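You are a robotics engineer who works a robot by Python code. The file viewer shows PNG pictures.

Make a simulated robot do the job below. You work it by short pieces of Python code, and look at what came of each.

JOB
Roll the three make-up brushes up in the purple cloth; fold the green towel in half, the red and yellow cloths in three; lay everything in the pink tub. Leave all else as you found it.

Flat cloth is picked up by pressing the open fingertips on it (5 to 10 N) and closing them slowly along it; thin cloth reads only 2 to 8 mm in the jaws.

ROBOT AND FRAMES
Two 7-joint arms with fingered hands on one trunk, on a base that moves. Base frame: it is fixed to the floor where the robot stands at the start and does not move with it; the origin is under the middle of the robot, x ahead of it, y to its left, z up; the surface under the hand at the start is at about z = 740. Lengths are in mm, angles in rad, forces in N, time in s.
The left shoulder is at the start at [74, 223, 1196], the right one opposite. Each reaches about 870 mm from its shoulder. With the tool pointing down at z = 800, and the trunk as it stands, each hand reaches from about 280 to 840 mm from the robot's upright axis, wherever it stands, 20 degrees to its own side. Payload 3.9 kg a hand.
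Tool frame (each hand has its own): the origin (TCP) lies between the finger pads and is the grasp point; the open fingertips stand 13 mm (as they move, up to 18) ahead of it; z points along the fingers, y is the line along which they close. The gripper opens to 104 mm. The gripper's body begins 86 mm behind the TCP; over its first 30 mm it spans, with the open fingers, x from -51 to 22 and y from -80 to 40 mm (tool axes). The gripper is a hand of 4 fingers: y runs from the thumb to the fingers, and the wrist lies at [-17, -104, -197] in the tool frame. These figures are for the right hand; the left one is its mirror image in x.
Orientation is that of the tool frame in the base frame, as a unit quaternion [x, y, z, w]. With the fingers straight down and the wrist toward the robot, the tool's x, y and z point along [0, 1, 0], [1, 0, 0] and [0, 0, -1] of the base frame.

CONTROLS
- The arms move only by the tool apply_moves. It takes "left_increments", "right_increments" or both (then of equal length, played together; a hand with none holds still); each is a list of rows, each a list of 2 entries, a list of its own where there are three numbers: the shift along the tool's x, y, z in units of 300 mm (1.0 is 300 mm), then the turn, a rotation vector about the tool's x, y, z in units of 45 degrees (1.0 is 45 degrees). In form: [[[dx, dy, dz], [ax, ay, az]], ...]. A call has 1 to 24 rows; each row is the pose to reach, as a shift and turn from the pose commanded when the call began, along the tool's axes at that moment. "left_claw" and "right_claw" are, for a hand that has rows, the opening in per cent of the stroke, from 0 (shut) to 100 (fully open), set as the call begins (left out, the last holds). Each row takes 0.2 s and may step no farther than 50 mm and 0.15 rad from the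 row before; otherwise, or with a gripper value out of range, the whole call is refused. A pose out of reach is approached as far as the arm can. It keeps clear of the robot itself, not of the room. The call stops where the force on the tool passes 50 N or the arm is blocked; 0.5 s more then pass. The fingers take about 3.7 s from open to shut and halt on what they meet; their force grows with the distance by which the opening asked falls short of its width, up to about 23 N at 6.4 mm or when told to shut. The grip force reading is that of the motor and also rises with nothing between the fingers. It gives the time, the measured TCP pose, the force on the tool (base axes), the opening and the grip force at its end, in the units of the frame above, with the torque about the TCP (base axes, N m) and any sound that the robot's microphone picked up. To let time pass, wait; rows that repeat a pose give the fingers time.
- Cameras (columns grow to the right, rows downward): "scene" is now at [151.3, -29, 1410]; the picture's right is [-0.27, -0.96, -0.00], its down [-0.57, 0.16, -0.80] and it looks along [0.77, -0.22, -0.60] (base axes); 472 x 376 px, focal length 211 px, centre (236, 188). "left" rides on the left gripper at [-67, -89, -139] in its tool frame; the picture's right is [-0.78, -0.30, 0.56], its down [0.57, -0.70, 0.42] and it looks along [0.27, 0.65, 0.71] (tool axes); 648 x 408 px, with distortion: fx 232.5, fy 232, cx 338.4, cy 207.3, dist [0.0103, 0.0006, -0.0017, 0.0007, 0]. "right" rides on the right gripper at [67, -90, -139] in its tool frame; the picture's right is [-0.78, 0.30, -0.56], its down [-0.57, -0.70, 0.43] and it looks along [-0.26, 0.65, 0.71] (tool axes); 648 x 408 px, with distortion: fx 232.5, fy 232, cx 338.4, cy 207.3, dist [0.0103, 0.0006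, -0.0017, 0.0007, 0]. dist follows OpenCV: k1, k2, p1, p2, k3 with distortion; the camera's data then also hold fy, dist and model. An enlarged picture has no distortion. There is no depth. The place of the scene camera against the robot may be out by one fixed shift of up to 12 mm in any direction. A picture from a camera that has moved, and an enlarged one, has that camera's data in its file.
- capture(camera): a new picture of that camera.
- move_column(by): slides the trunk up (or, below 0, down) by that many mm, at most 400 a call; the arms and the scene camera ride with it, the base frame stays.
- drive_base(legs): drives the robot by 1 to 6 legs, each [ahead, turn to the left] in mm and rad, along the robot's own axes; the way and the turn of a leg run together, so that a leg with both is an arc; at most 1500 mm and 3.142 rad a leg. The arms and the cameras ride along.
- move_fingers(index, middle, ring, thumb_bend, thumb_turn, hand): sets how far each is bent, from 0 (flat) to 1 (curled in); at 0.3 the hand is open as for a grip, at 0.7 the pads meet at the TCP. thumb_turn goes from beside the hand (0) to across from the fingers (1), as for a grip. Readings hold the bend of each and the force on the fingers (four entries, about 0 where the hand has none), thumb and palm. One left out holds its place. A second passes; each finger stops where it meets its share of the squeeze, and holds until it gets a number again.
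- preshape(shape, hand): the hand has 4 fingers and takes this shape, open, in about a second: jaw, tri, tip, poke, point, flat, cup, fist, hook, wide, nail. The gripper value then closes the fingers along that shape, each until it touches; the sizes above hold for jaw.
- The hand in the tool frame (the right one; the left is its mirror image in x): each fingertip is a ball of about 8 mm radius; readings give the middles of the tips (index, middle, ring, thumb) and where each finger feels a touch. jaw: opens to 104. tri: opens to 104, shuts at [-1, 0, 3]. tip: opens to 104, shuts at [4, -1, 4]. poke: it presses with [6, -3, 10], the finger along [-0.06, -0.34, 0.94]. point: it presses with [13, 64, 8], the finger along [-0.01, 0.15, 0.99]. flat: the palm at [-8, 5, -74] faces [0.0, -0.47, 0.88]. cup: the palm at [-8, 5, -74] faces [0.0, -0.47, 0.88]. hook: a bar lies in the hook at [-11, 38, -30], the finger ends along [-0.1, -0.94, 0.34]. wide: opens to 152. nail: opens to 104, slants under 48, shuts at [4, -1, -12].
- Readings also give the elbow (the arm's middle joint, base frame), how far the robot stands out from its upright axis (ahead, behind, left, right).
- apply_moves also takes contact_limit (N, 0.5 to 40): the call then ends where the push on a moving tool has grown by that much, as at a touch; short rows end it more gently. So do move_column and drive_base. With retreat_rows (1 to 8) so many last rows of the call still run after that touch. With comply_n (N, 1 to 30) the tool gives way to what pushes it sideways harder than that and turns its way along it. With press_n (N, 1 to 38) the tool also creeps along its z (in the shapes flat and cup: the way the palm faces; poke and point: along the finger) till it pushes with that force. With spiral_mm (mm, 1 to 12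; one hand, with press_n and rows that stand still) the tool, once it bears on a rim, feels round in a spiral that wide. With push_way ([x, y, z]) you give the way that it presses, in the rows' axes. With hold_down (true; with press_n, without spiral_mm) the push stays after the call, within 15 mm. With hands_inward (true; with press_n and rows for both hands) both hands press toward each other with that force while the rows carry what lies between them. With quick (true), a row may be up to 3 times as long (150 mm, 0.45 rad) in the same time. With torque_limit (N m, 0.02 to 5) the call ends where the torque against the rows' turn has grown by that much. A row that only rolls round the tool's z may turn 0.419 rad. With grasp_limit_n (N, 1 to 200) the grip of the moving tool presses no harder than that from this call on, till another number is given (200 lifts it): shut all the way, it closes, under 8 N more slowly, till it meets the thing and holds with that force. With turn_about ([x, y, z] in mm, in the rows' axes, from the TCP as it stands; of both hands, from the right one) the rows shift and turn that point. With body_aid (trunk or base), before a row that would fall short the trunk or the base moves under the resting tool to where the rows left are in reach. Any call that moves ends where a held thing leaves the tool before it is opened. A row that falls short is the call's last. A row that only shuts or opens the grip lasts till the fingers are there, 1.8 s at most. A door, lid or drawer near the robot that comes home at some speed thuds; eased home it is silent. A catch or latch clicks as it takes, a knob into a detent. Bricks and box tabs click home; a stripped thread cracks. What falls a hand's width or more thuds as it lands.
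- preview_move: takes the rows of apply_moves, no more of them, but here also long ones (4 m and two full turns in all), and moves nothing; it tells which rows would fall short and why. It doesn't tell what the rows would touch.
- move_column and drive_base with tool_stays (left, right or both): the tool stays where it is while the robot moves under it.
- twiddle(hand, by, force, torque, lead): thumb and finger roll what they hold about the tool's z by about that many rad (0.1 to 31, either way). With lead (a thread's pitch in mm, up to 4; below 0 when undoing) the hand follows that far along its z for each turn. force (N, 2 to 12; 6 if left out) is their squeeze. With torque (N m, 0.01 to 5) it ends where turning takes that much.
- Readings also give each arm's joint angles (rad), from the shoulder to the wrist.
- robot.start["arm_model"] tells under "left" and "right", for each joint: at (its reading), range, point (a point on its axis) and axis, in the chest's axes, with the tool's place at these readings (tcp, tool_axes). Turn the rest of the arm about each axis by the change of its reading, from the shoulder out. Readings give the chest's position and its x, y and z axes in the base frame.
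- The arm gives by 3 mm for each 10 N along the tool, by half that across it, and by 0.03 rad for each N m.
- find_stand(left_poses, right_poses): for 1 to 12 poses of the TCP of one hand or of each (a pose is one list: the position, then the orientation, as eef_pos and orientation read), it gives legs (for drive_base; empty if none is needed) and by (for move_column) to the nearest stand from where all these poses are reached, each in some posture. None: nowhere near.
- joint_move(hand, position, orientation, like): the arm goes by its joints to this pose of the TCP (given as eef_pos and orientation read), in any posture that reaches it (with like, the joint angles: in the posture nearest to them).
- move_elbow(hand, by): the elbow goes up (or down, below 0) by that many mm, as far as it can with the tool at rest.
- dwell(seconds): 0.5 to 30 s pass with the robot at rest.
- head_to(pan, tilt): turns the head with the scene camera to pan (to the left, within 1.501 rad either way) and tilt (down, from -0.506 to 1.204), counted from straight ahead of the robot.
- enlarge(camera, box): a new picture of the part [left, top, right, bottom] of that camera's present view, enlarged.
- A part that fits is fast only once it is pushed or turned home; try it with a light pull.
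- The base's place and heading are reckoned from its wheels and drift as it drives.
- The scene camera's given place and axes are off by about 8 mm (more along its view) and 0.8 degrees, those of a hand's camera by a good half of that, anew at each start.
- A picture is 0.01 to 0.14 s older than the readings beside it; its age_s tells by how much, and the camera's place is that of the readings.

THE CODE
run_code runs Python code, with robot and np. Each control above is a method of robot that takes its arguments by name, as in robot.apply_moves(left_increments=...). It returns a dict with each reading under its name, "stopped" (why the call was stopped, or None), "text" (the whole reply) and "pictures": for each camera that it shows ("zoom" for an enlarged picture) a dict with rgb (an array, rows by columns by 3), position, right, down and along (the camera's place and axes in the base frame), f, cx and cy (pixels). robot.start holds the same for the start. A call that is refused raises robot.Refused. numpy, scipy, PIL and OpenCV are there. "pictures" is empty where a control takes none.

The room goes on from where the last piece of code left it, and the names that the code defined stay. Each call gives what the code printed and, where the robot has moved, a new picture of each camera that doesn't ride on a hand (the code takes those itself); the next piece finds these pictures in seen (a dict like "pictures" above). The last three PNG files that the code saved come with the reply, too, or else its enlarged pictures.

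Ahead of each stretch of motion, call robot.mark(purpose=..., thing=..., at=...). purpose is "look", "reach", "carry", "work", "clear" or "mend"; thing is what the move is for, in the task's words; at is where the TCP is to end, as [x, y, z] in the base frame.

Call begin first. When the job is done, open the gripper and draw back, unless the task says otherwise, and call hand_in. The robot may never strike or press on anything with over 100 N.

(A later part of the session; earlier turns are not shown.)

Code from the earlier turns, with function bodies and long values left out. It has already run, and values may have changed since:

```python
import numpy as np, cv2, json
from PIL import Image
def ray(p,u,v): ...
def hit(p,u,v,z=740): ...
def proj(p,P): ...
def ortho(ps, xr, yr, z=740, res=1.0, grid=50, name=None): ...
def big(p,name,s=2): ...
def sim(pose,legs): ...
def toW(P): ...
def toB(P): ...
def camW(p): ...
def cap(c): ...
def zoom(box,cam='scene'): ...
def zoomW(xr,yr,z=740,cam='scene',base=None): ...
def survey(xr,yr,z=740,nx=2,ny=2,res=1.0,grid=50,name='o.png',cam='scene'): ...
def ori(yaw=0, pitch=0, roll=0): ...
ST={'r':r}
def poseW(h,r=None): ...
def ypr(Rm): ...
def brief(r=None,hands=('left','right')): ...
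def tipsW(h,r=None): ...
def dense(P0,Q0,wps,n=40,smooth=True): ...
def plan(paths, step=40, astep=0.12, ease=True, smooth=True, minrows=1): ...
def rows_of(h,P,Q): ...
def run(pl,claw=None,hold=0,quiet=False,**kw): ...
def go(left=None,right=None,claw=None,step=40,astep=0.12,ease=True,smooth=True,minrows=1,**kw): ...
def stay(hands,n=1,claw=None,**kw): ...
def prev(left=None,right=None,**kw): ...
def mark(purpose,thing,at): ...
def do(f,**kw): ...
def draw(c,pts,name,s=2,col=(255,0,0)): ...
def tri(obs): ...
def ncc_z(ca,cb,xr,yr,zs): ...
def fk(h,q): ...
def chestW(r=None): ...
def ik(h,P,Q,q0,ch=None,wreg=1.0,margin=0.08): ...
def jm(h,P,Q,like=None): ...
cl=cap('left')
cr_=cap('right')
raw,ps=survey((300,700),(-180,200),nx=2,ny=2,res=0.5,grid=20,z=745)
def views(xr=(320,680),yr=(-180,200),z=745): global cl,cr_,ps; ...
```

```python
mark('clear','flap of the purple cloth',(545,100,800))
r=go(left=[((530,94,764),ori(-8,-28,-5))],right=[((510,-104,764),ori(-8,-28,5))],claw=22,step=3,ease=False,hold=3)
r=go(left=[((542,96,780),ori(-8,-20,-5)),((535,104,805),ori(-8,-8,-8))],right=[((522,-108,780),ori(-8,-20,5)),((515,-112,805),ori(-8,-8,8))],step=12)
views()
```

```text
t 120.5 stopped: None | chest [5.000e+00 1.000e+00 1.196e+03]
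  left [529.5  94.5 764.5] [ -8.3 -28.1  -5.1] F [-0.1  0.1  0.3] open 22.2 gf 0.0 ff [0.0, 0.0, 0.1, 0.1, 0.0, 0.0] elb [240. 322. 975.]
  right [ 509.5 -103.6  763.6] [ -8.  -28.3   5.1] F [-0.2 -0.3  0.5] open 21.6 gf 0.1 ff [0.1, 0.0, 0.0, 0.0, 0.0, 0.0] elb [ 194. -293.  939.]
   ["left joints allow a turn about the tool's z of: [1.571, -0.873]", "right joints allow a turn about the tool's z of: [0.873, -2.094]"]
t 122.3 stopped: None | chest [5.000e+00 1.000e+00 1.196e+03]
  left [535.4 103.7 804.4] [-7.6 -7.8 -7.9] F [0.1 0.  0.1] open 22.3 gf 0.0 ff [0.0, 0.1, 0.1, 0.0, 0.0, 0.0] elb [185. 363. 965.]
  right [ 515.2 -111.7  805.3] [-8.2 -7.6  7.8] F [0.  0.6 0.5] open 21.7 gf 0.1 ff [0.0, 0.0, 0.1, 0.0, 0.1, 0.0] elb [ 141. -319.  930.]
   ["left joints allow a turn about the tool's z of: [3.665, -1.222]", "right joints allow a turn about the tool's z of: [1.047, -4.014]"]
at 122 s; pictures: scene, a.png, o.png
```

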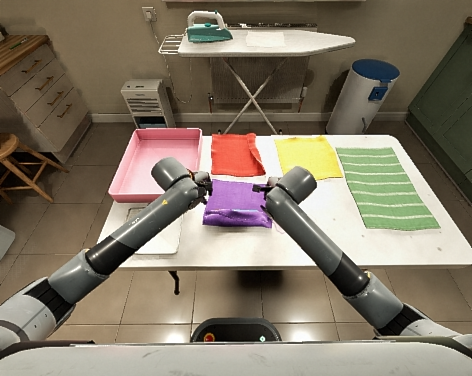

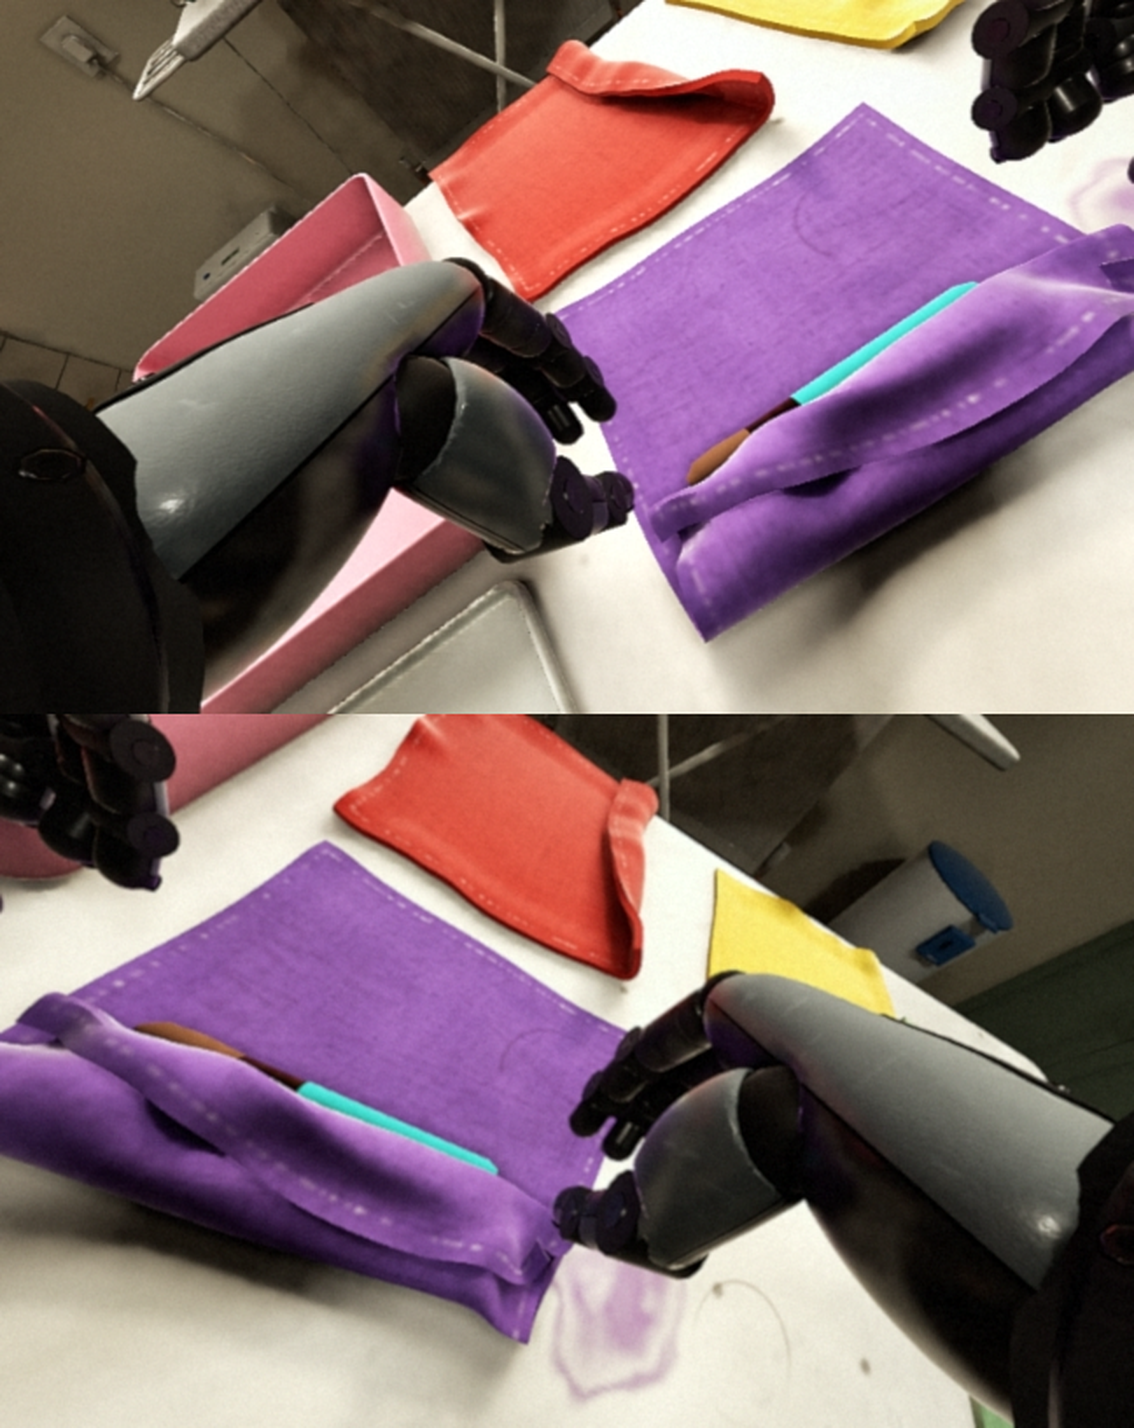

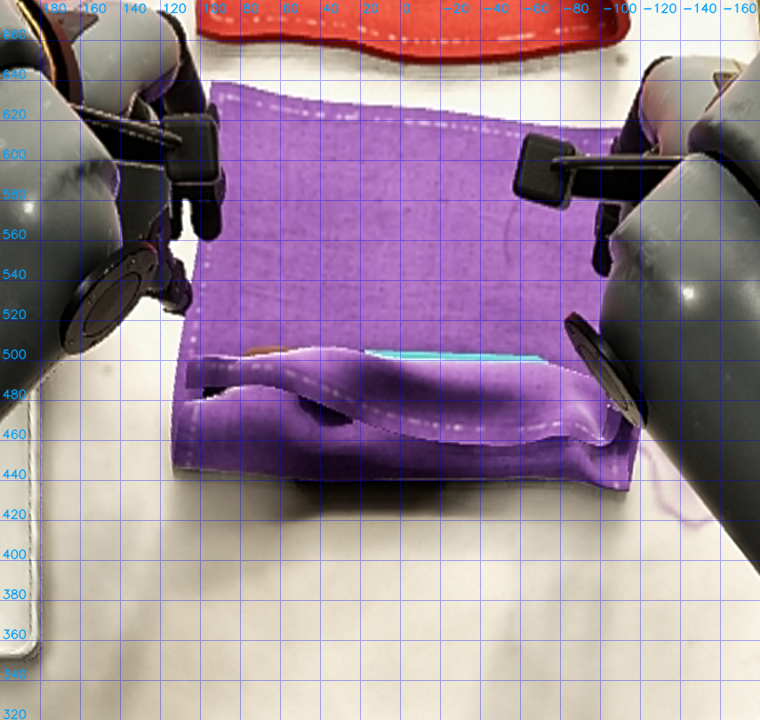

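```python
def zoomset(cam,xr,yr,z,nx,ny):
    b=cap(cam); out=[b]; xs=np.linspace(*xr,nx+1); ys=np.linspace(*yr,ny+1)
    for i in range(nx):
        for j in range(ny):
            try: out.append(zoomW((xs[i]-8,xs[i+1]+8),(ys[j]-8,ys[j+1]+8),z,cam,b))
            except Exception as e: pass
    return out
def hmap(sa,sb,xr,yr,zs,res=0.5,win=7):
    sc=[]
    for zz in zs:
        A=ortho(sa,xr,yr,z=zz,res=res,grid=0).astype(np.float32).mean(2);B=ortho(sb,xr,yr,z=zz,res=res,grid=0).astype(np.float32).mean(2)
        A=np.log(A+10);B=np.log(B+10)
        hp=lambda I:cv2.GaussianBlur(I,(0,0),1.0)-cv2.GaussianBlur(I,(0,0),4)
        A=hp(A);B=hp(B); g=lambda I:cv2.GaussianBlur(I,(0,0),win)
        sc.append(g(A*B)/np.sqrt(g(A*A)*g(B*B)+1e-12))
    sc=np.array(sc); return zs[sc.argmax(0)],sc.max(0)
def showh(Hm,C,xr,yr,res,lo,hi,name,thr=0.3):
    im=cv2.applyColorMap(np.uint8(np.clip((Hm-lo)/(hi-lo),0,1)*255),cv2.COLORMAP_TURBO)[...,::-1].copy(); im[C<thr]=0
    im=cv2.resize(im,None,fx=2,fy=2,interpolation=cv2.INTER_NEAREST);res=res/2
    for x in range(int(np.ceil(xr[0]/20))*20,int(xr[1]),20):
        r_=int((xr[1]-x)/res); cv2.line(im,(0,r_),(im.shape[1],r_),(255,255,255),1); cv2.putText(im,str(x),(2,r_-2),0,0.45,(255,255,255),1)
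    for y in range(int(np.ceil(yr[0]/20))*20,int(yr[1]),20):
        c_=int((yr[1]-y)/res); cv2.line(im,(c_,0),(c_,im.shape[0]),(255,255,255),1); cv2.putText(im,str(y),(c_+2,12),0,0.45,(255,255,255),1)
    Image.fromarray(im).save(name)
xr,yr=(425,545),(-130,130)
sa=zoomset('left',xr,yr,755,1,3); sb=zoomset('right',xr,yr,755,1,3)
Hm,C=hmap(sa,sb,xr,yr,np.arange(730,785,1.))
showh(Hm,C,xr,yr,0.5,730,785,'b.png')
for y in (80,40,0,-20,-40,-60,-85):
    j=int((yr[1]-y)/0.5); print(y,[(x,int(Hm[int((xr[1]-x)/0.5),j])) for x in range(440,540,7) if C[int((xr[1]-x)/0.5),j]>0.3])
A=ortho(sa,xr,yr,z=762,res=0.25,grid=20,name='t1.png');B=ortho(sb,xr,yr,z=762,res=0.25,grid=20,name='t2.png')
S=ortho(zoomset('scene',xr,yr,755,1,2),xr,yr,z=762,res=0.25,grid=20,name='t3.png')
Image.fromarray(np.vstack([np.array(Image.open(f't{i}.png')) for i in (1,2,3)])).save('a.png')
Image.open('b.png').save('b.png'); big(zoomW((440,520),(-125,-30),755,'right'),'c.png')
```

```text
80 [(461, 730), (482, 737), (489, 736), (496, 734), (503, 778)]
40 [(440, 749), (454, 780), (461, 768), (468, 730), (475, 747), (482, 746), (489, 748), (496, 754), (503, 784), (510, 784)]
0 [(440, 784), (447, 770), (461, 738), (468, 739), (475, 739), (482, 736), (489, 742), (496, 743)]
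-20 [(440, 784), (447, 750), (454, 747), (461, 730), (468, 730), (475, 731), (482, 763), (489, 736), (496, 741), (503, 730)]
-40 [(440, 761), (447, 772), (454, 784), (461, 784), (468, 784), (475, 783), (482, 763), (489, 766), (496, 737), (503, 730), (538, 770)]
-60 [(440, 753), (447, 770), (454, 772), (461, 770), (468, 770), (475, 762), (482, 757), (489, 731), (496, 732), (524, 772), (531, 760)]
-85 [(447, 745), (454, 754), (461, 761), (468, 763), (524, 733), (538, 755)]
at 122 s; pictures: a.png, b.png, c.png
```

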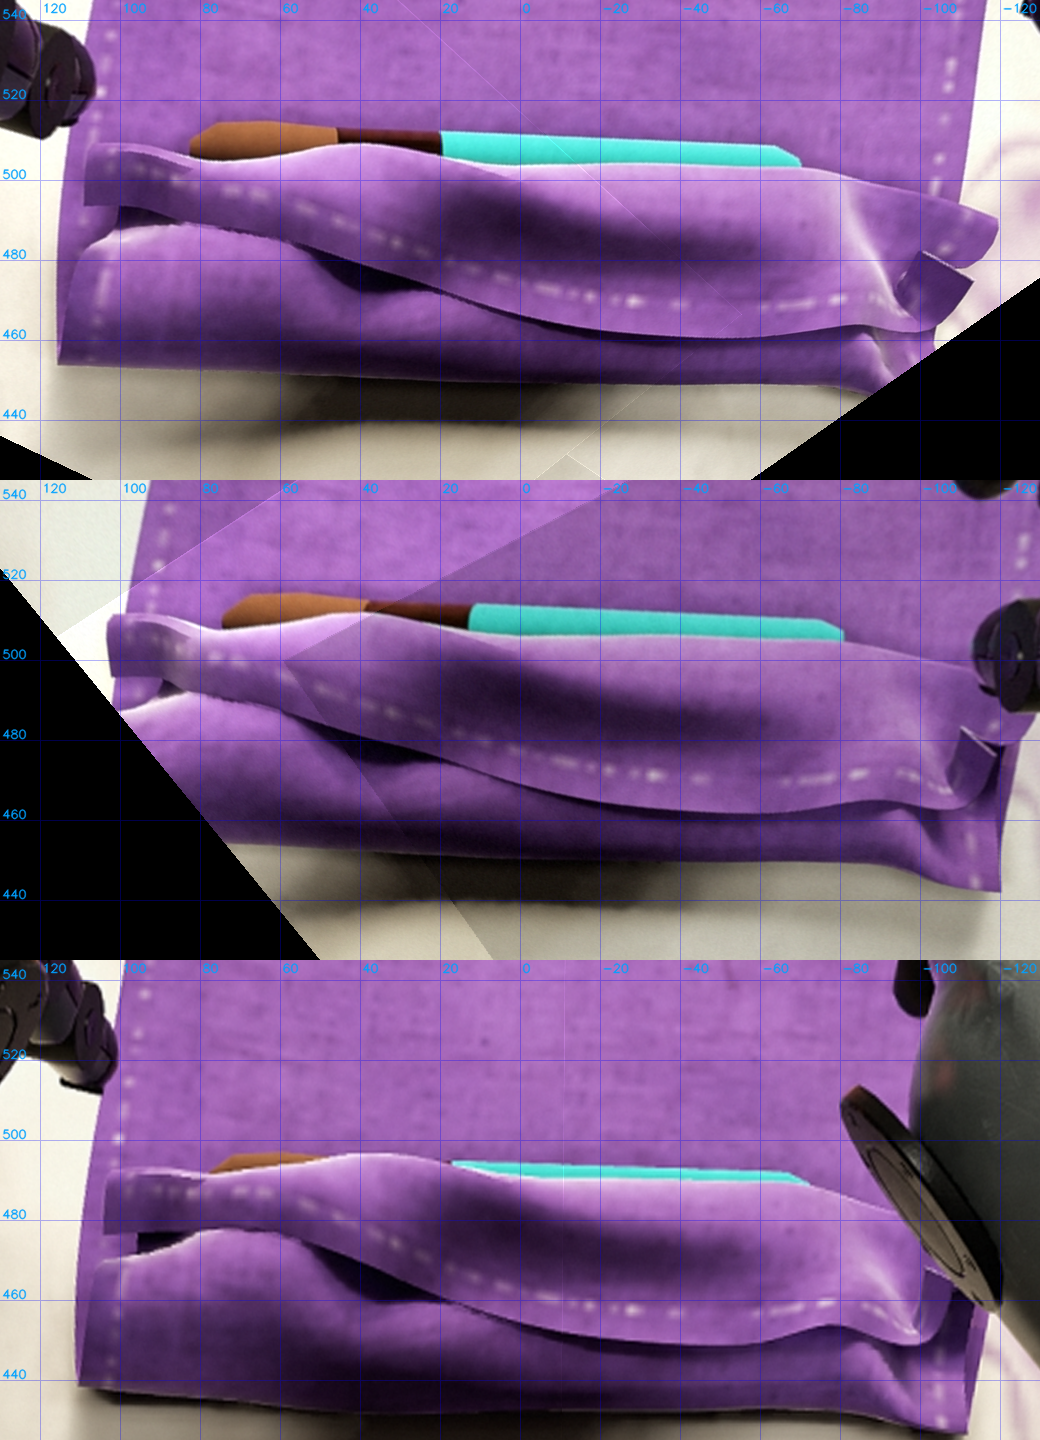

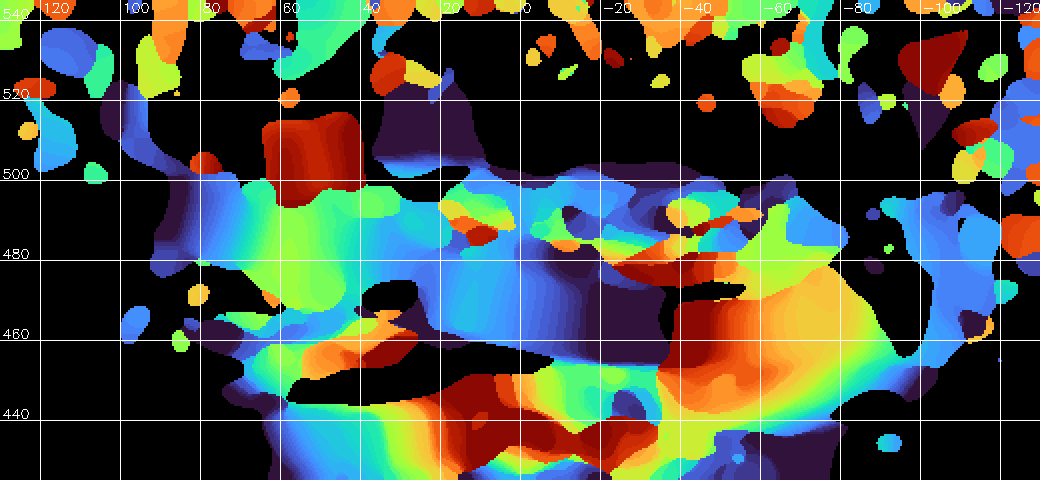

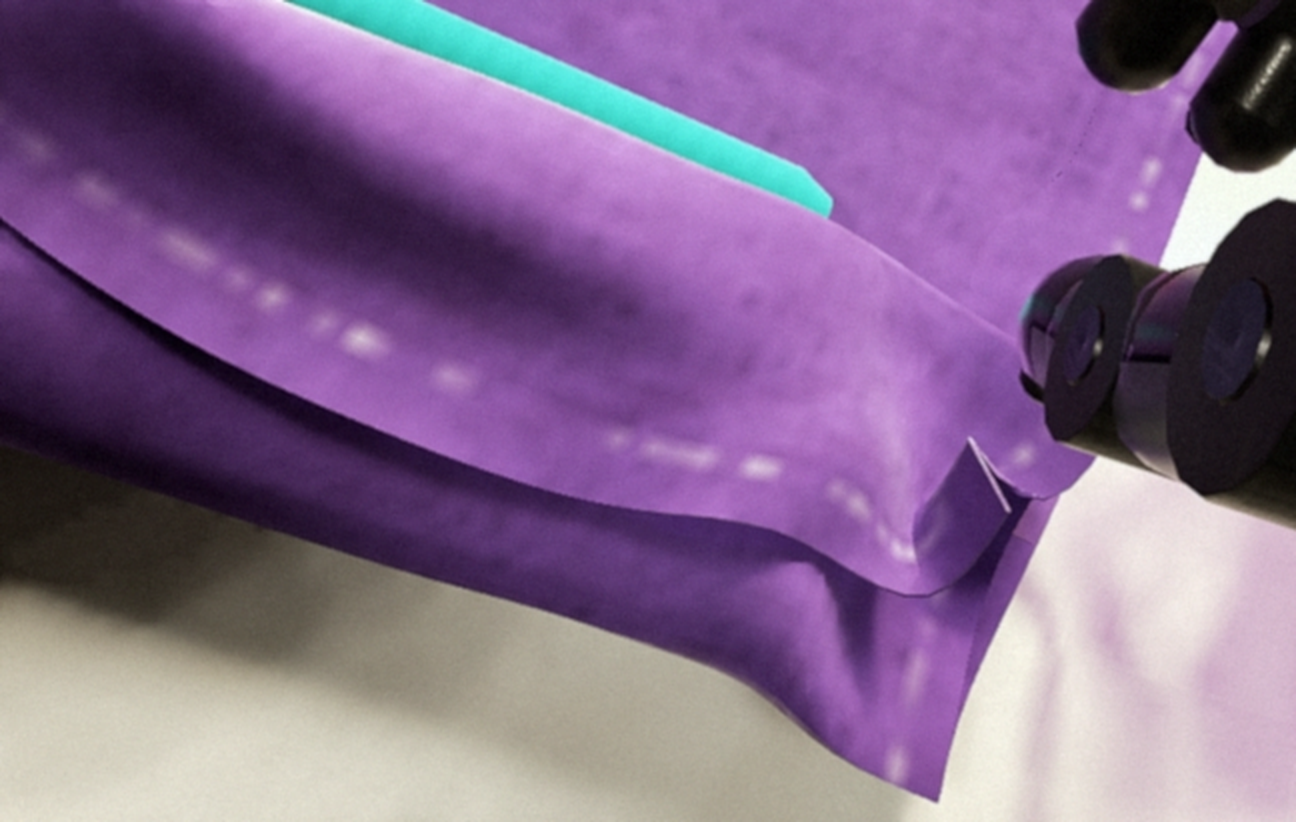

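```python
mark('mend','turned-back hem of the purple cloth',(473,-112,761))
QR=ori(-8,-8,3)
r=go(right=[((480,-112,790),QR),((473,-112,772),QR)],step=12,claw=16)
views()
big(zoomW((440,520),(-135,-70),758,'left'),'b.png')
print(tipsW('right').round(1))
```

```text
t 123.9 stopped: None | chest [5.000e+00 1.000e+00 1.196e+03]
  right [ 472.9 -112.4  772. ] [-7.9 -8.   3. ] F [-0.2  0.4  0.7] open 15.2 gf 0.0 ff [0.0, 0.1, 0.0, 0.0, 0.0, 0.1] elb [ 110. -324.  926.]
   ["right joints allow a turn about the tool's z of: [1.222, -4.189]"]
[[ 488.7 -106.4  765.9]
 [ 485.5 -125.6  765.3]
 [ 483.6 -144.9  767.8]
 [ 456.  -109.6  770.8]]
at 124 s; pictures: scene, a.png, o.png, b.png
```

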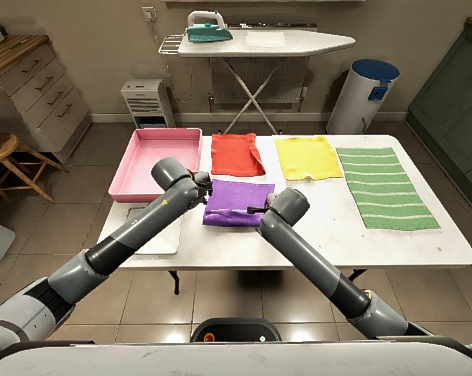

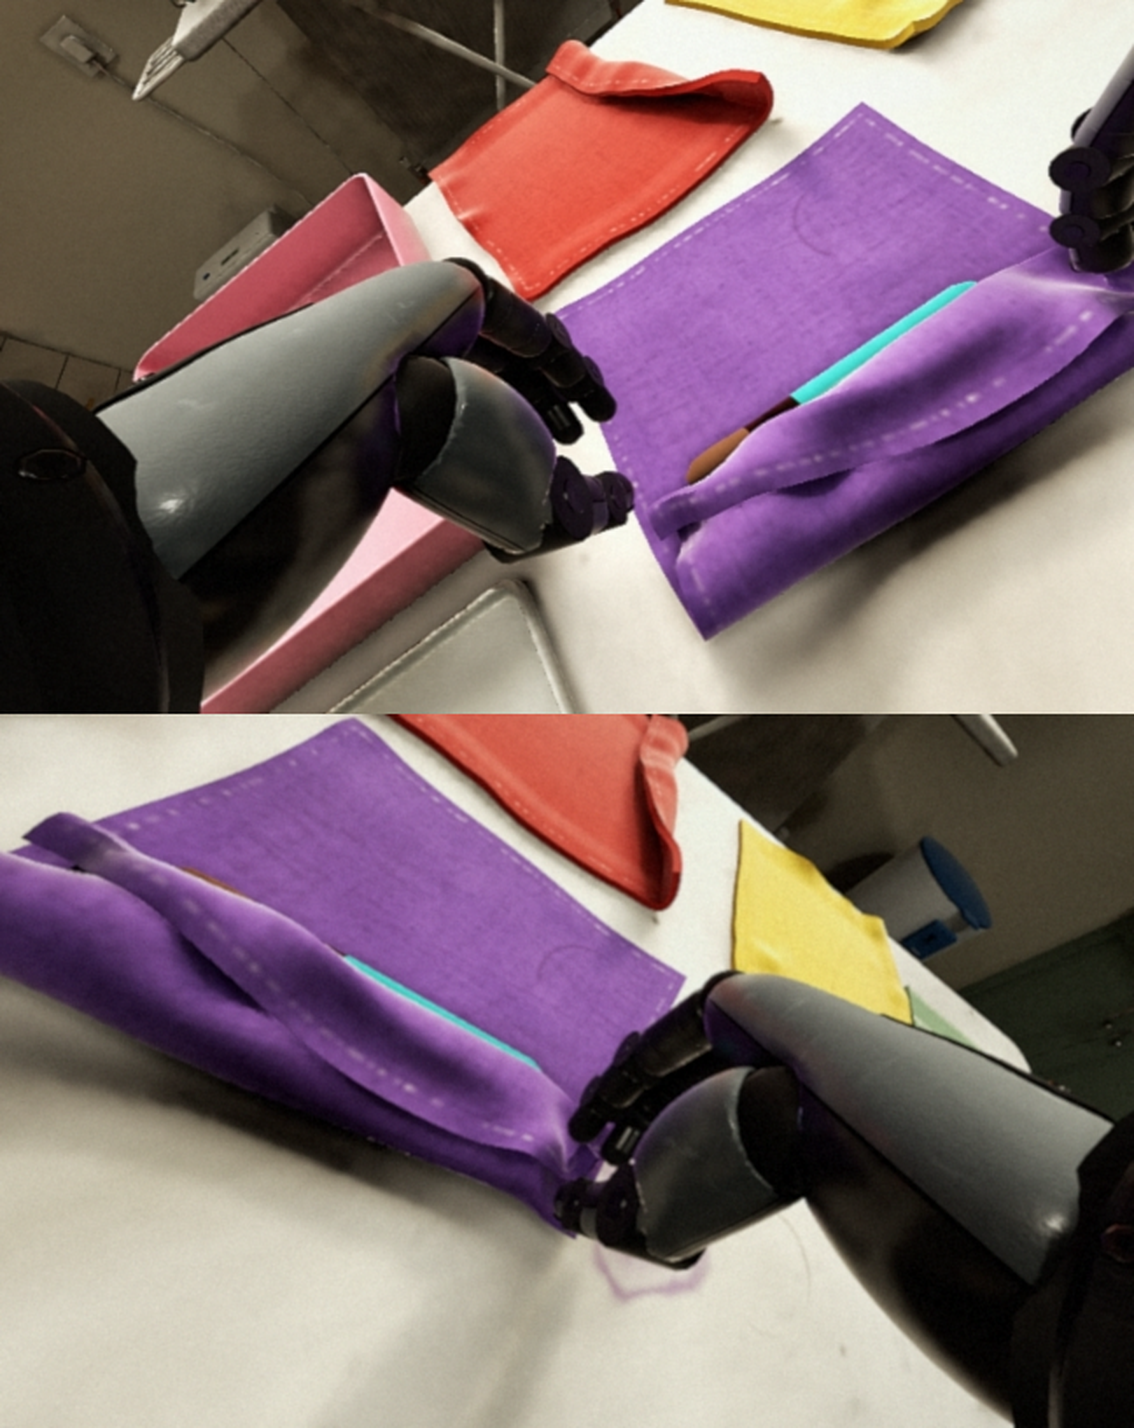

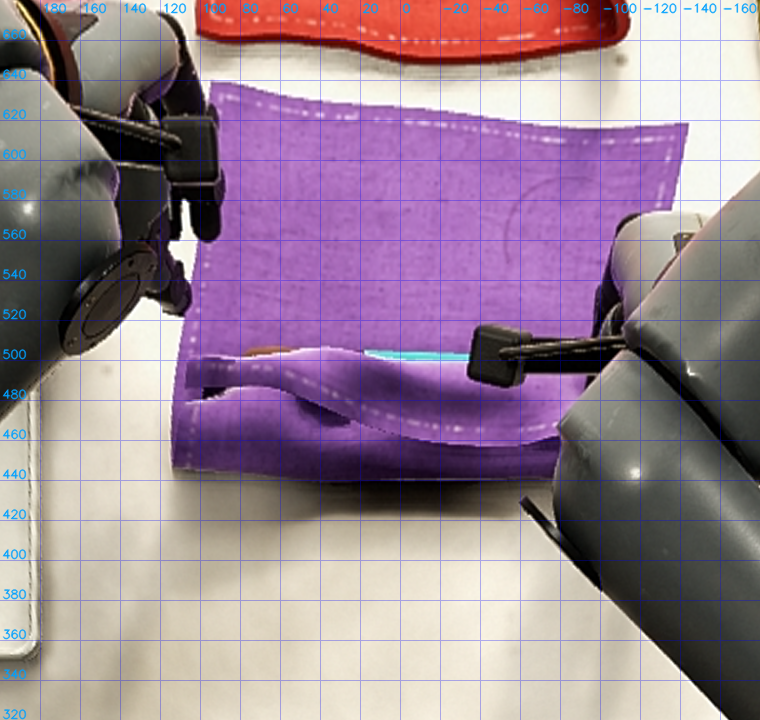

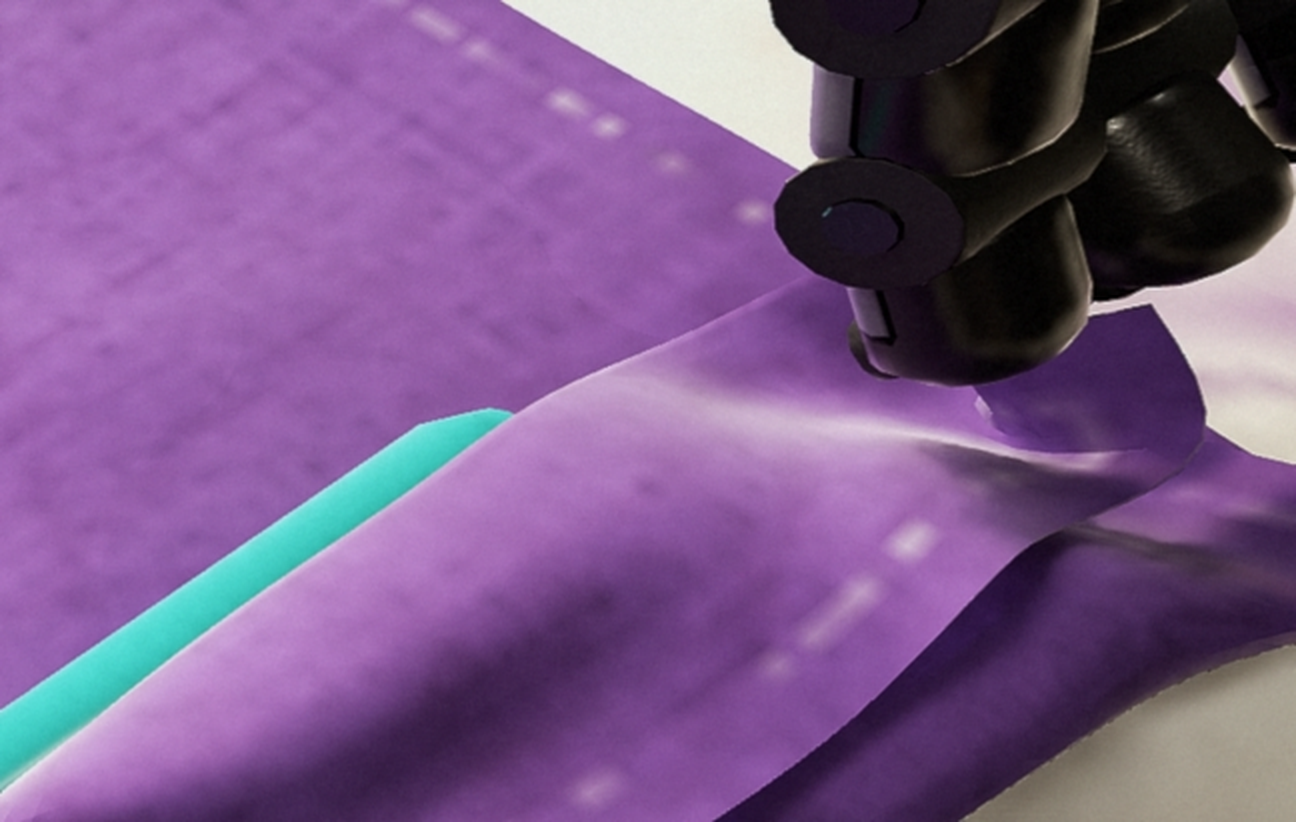

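```python
r=go(right=[((473,-111,759.5),QR)],step=5)
r=stay(['right'],5,claw=0,grasp_limit_n=15)
big(zoomW((440,520),(-135,-70),758,'left'),'c.png')
r=go(right=[((484,-112,778),ori(-8,-12,3))],step=6)
views()
big(zoomW((440,540),(-135,-40),765,'left'),'b.png')
```

```text
t 125.1 stopped: None | chest [5.000e+00 1.000e+00 1.196e+03]
  right [ 473.3 -110.9  759.4] [-7.9 -8.   3. ] F [-0.2 -0.1  0.5] open 15.2 gf 0.0 ff [0.0, 0.0, 0.1, 0.1, 0.0, 0.0] elb [ 111. -326.  927.]
   ["right joints allow a turn about the tool's z of: [1.222, -4.189]"]
t 127.3 stopped: None | chest [5.000e+00 1.000e+00 1.196e+03]
  right [ 473.3 -111.1  759.5] [-7.9 -8.   3. ] F [-0.2 -0.1  0.7] open 0.0 gf 15.0 ff [0.0, 0.0, 0.1, 0.0, 0.1, 0.0] elb [ 111. -326.  927.]
   ["right joints allow a turn about the tool's z of: [1.222, -4.189]"]
t 128.9 stopped: None | chest [5.000e+00 1.000e+00 1.196e+03]
  right [ 483.4 -111.7  778. ] [ -8.2 -12.1   2.9] F [-0.2 -0.3  0.5] open 0.0 gf 3.0 ff [0.0, 0.0, 0.0, 0.0, 0.0, 0.0] elb [ 134. -319.  928.]
   ["right joints allow a turn about the tool's z of: [1.047, -4.189]"]
at 131 s; pictures: scene, a.png, o.png, b.png
```

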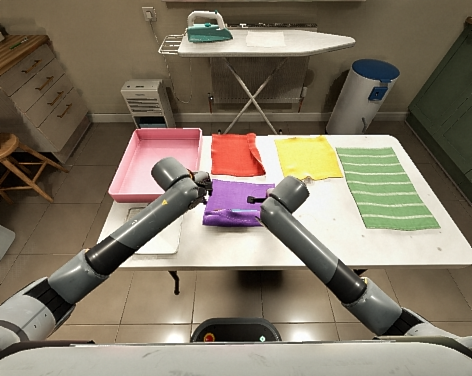

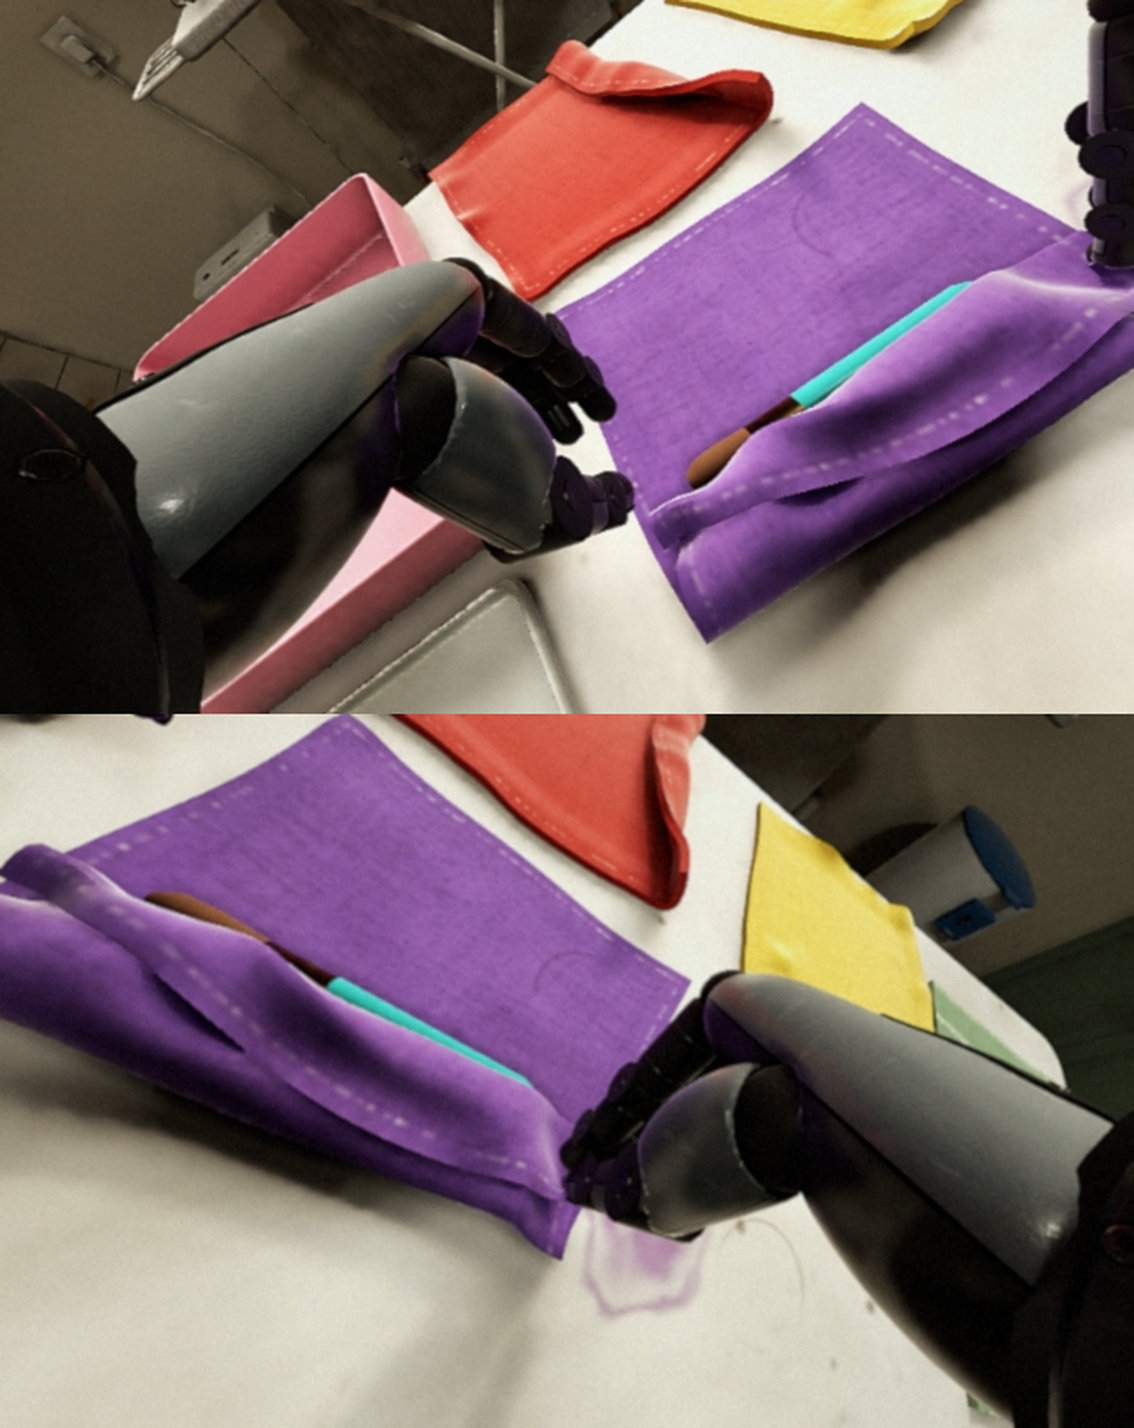

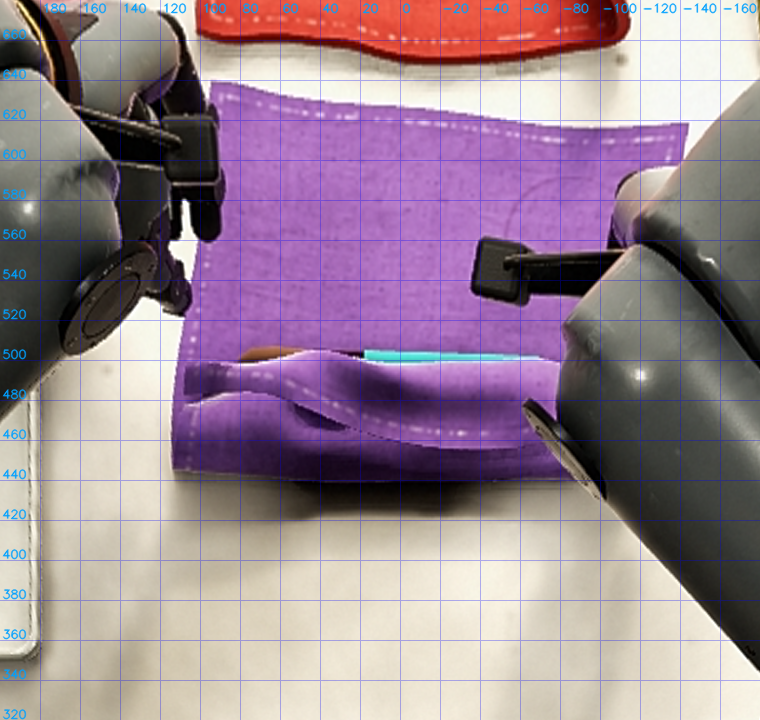

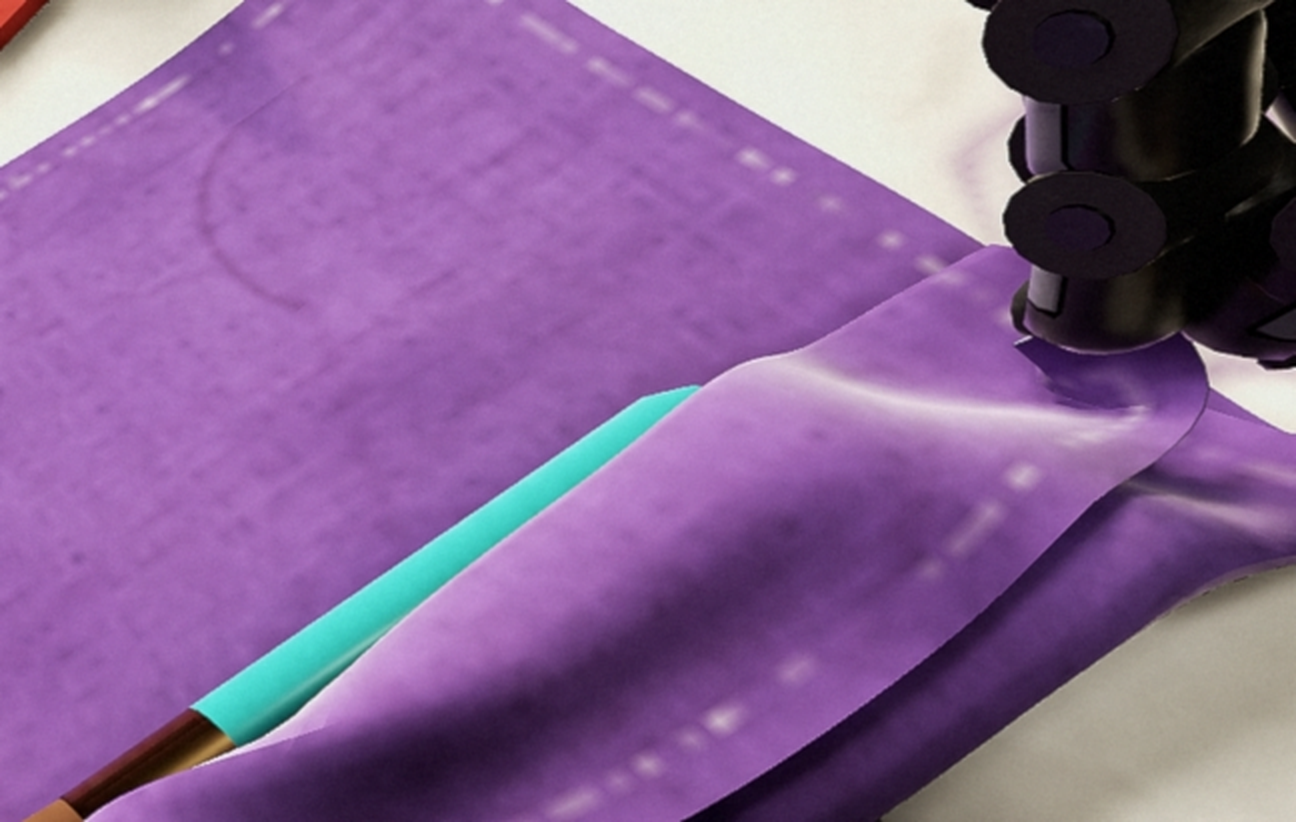

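View /workdir/runs/start0/c.png

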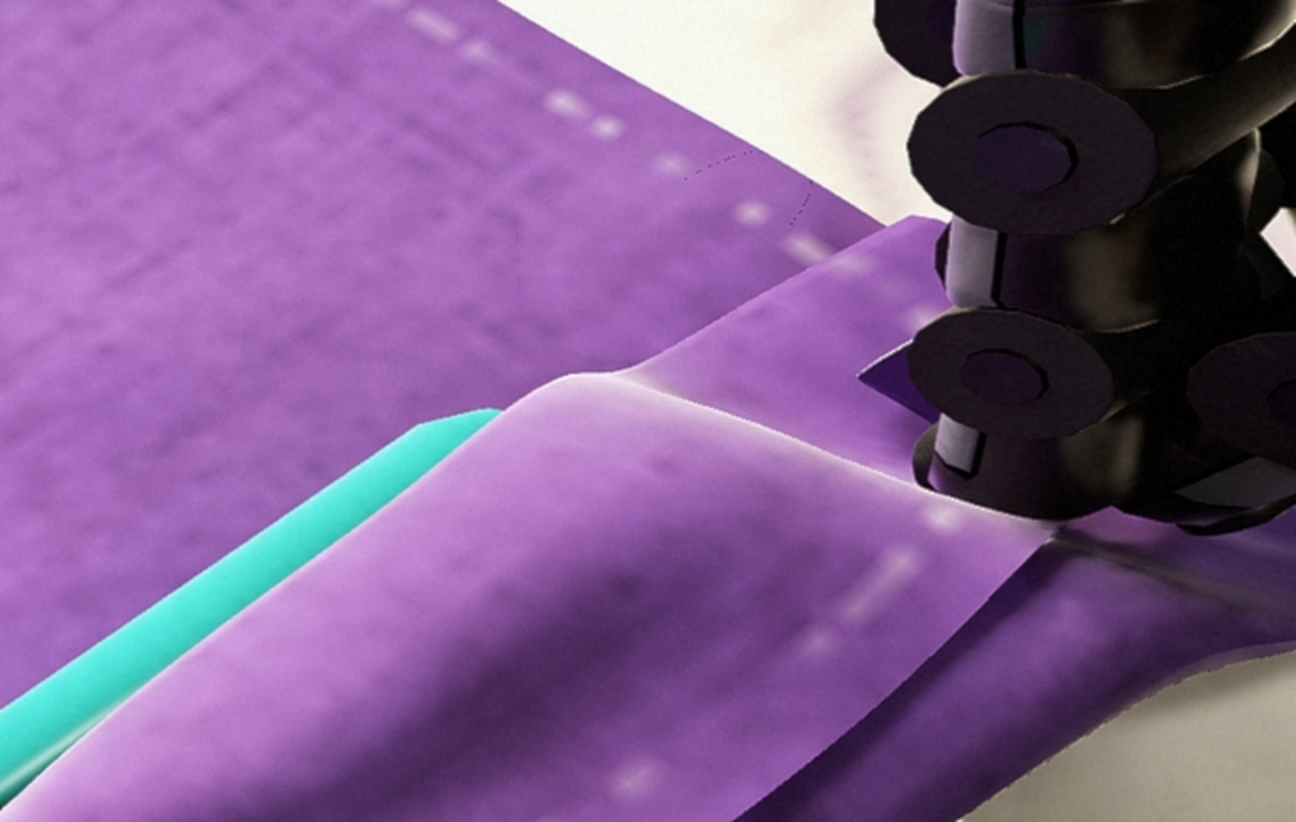

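```python
QR=ori(-3,22,0)
q,e,pts=ik('right',(452,-52,775),QR,np.array(ST['r']['right_joint angles'])); print(q.round(2),e,pts[3].round())
prev(right=[((460,-70,795),ori(-5,8,2)),((455,-52,782),QR)])
mark('mend','turned-back hem of the purple cloth',(470,-52,770))
r=go(right=[((468,-85,796),ori(-5,4,2)),((455,-52,782),QR)],step=14,claw=36)
print(tipsW('right').round(1))
cr_=cap('right');big(cr_,'a.png')
big(zoomW((440,510),(-110,0),758,'right'),'b.png')
big(zoomW((440,510),(-20,115),758,'right'),'c.png')
```

```text
[-0.03  0.51 -1.04  1.92 -0.79 -1.13  1.42] 0.008762777240809646 [  82. -340.  931.]
every row is in reach
right fingertips at the last pose, as now bent (base frame): [[1109.0, -209.0, 779.0], [1091.0, -208.0, 780.0], [1072.0, -203.0, 784.0], [1102.0, -198.0, 777.0]]
t 134.8 stopped: None | chest [5.000e+00 1.000e+00 1.196e+03]
  right [455.3 -51.3 782.3] [-2.7 22.3 -0.1] F [ 0.  -0.1  0.8] open 34.4 gf 0.1 ff [0.0, 0.0, 0.1, 0.0, 0.1, 0.0] elb [  66. -327.  925.]
   ["right joints allow a turn about the tool's z of: [1.047, -2.269]"]
[[481.  -43.4 788.7]
 [480.4 -63.3 788.7]
 [477.2 -84.5 792. ]
 [431.5 -50.1 770. ]]
at 135 s; pictures: scene, a.png, b.png, c.png
```

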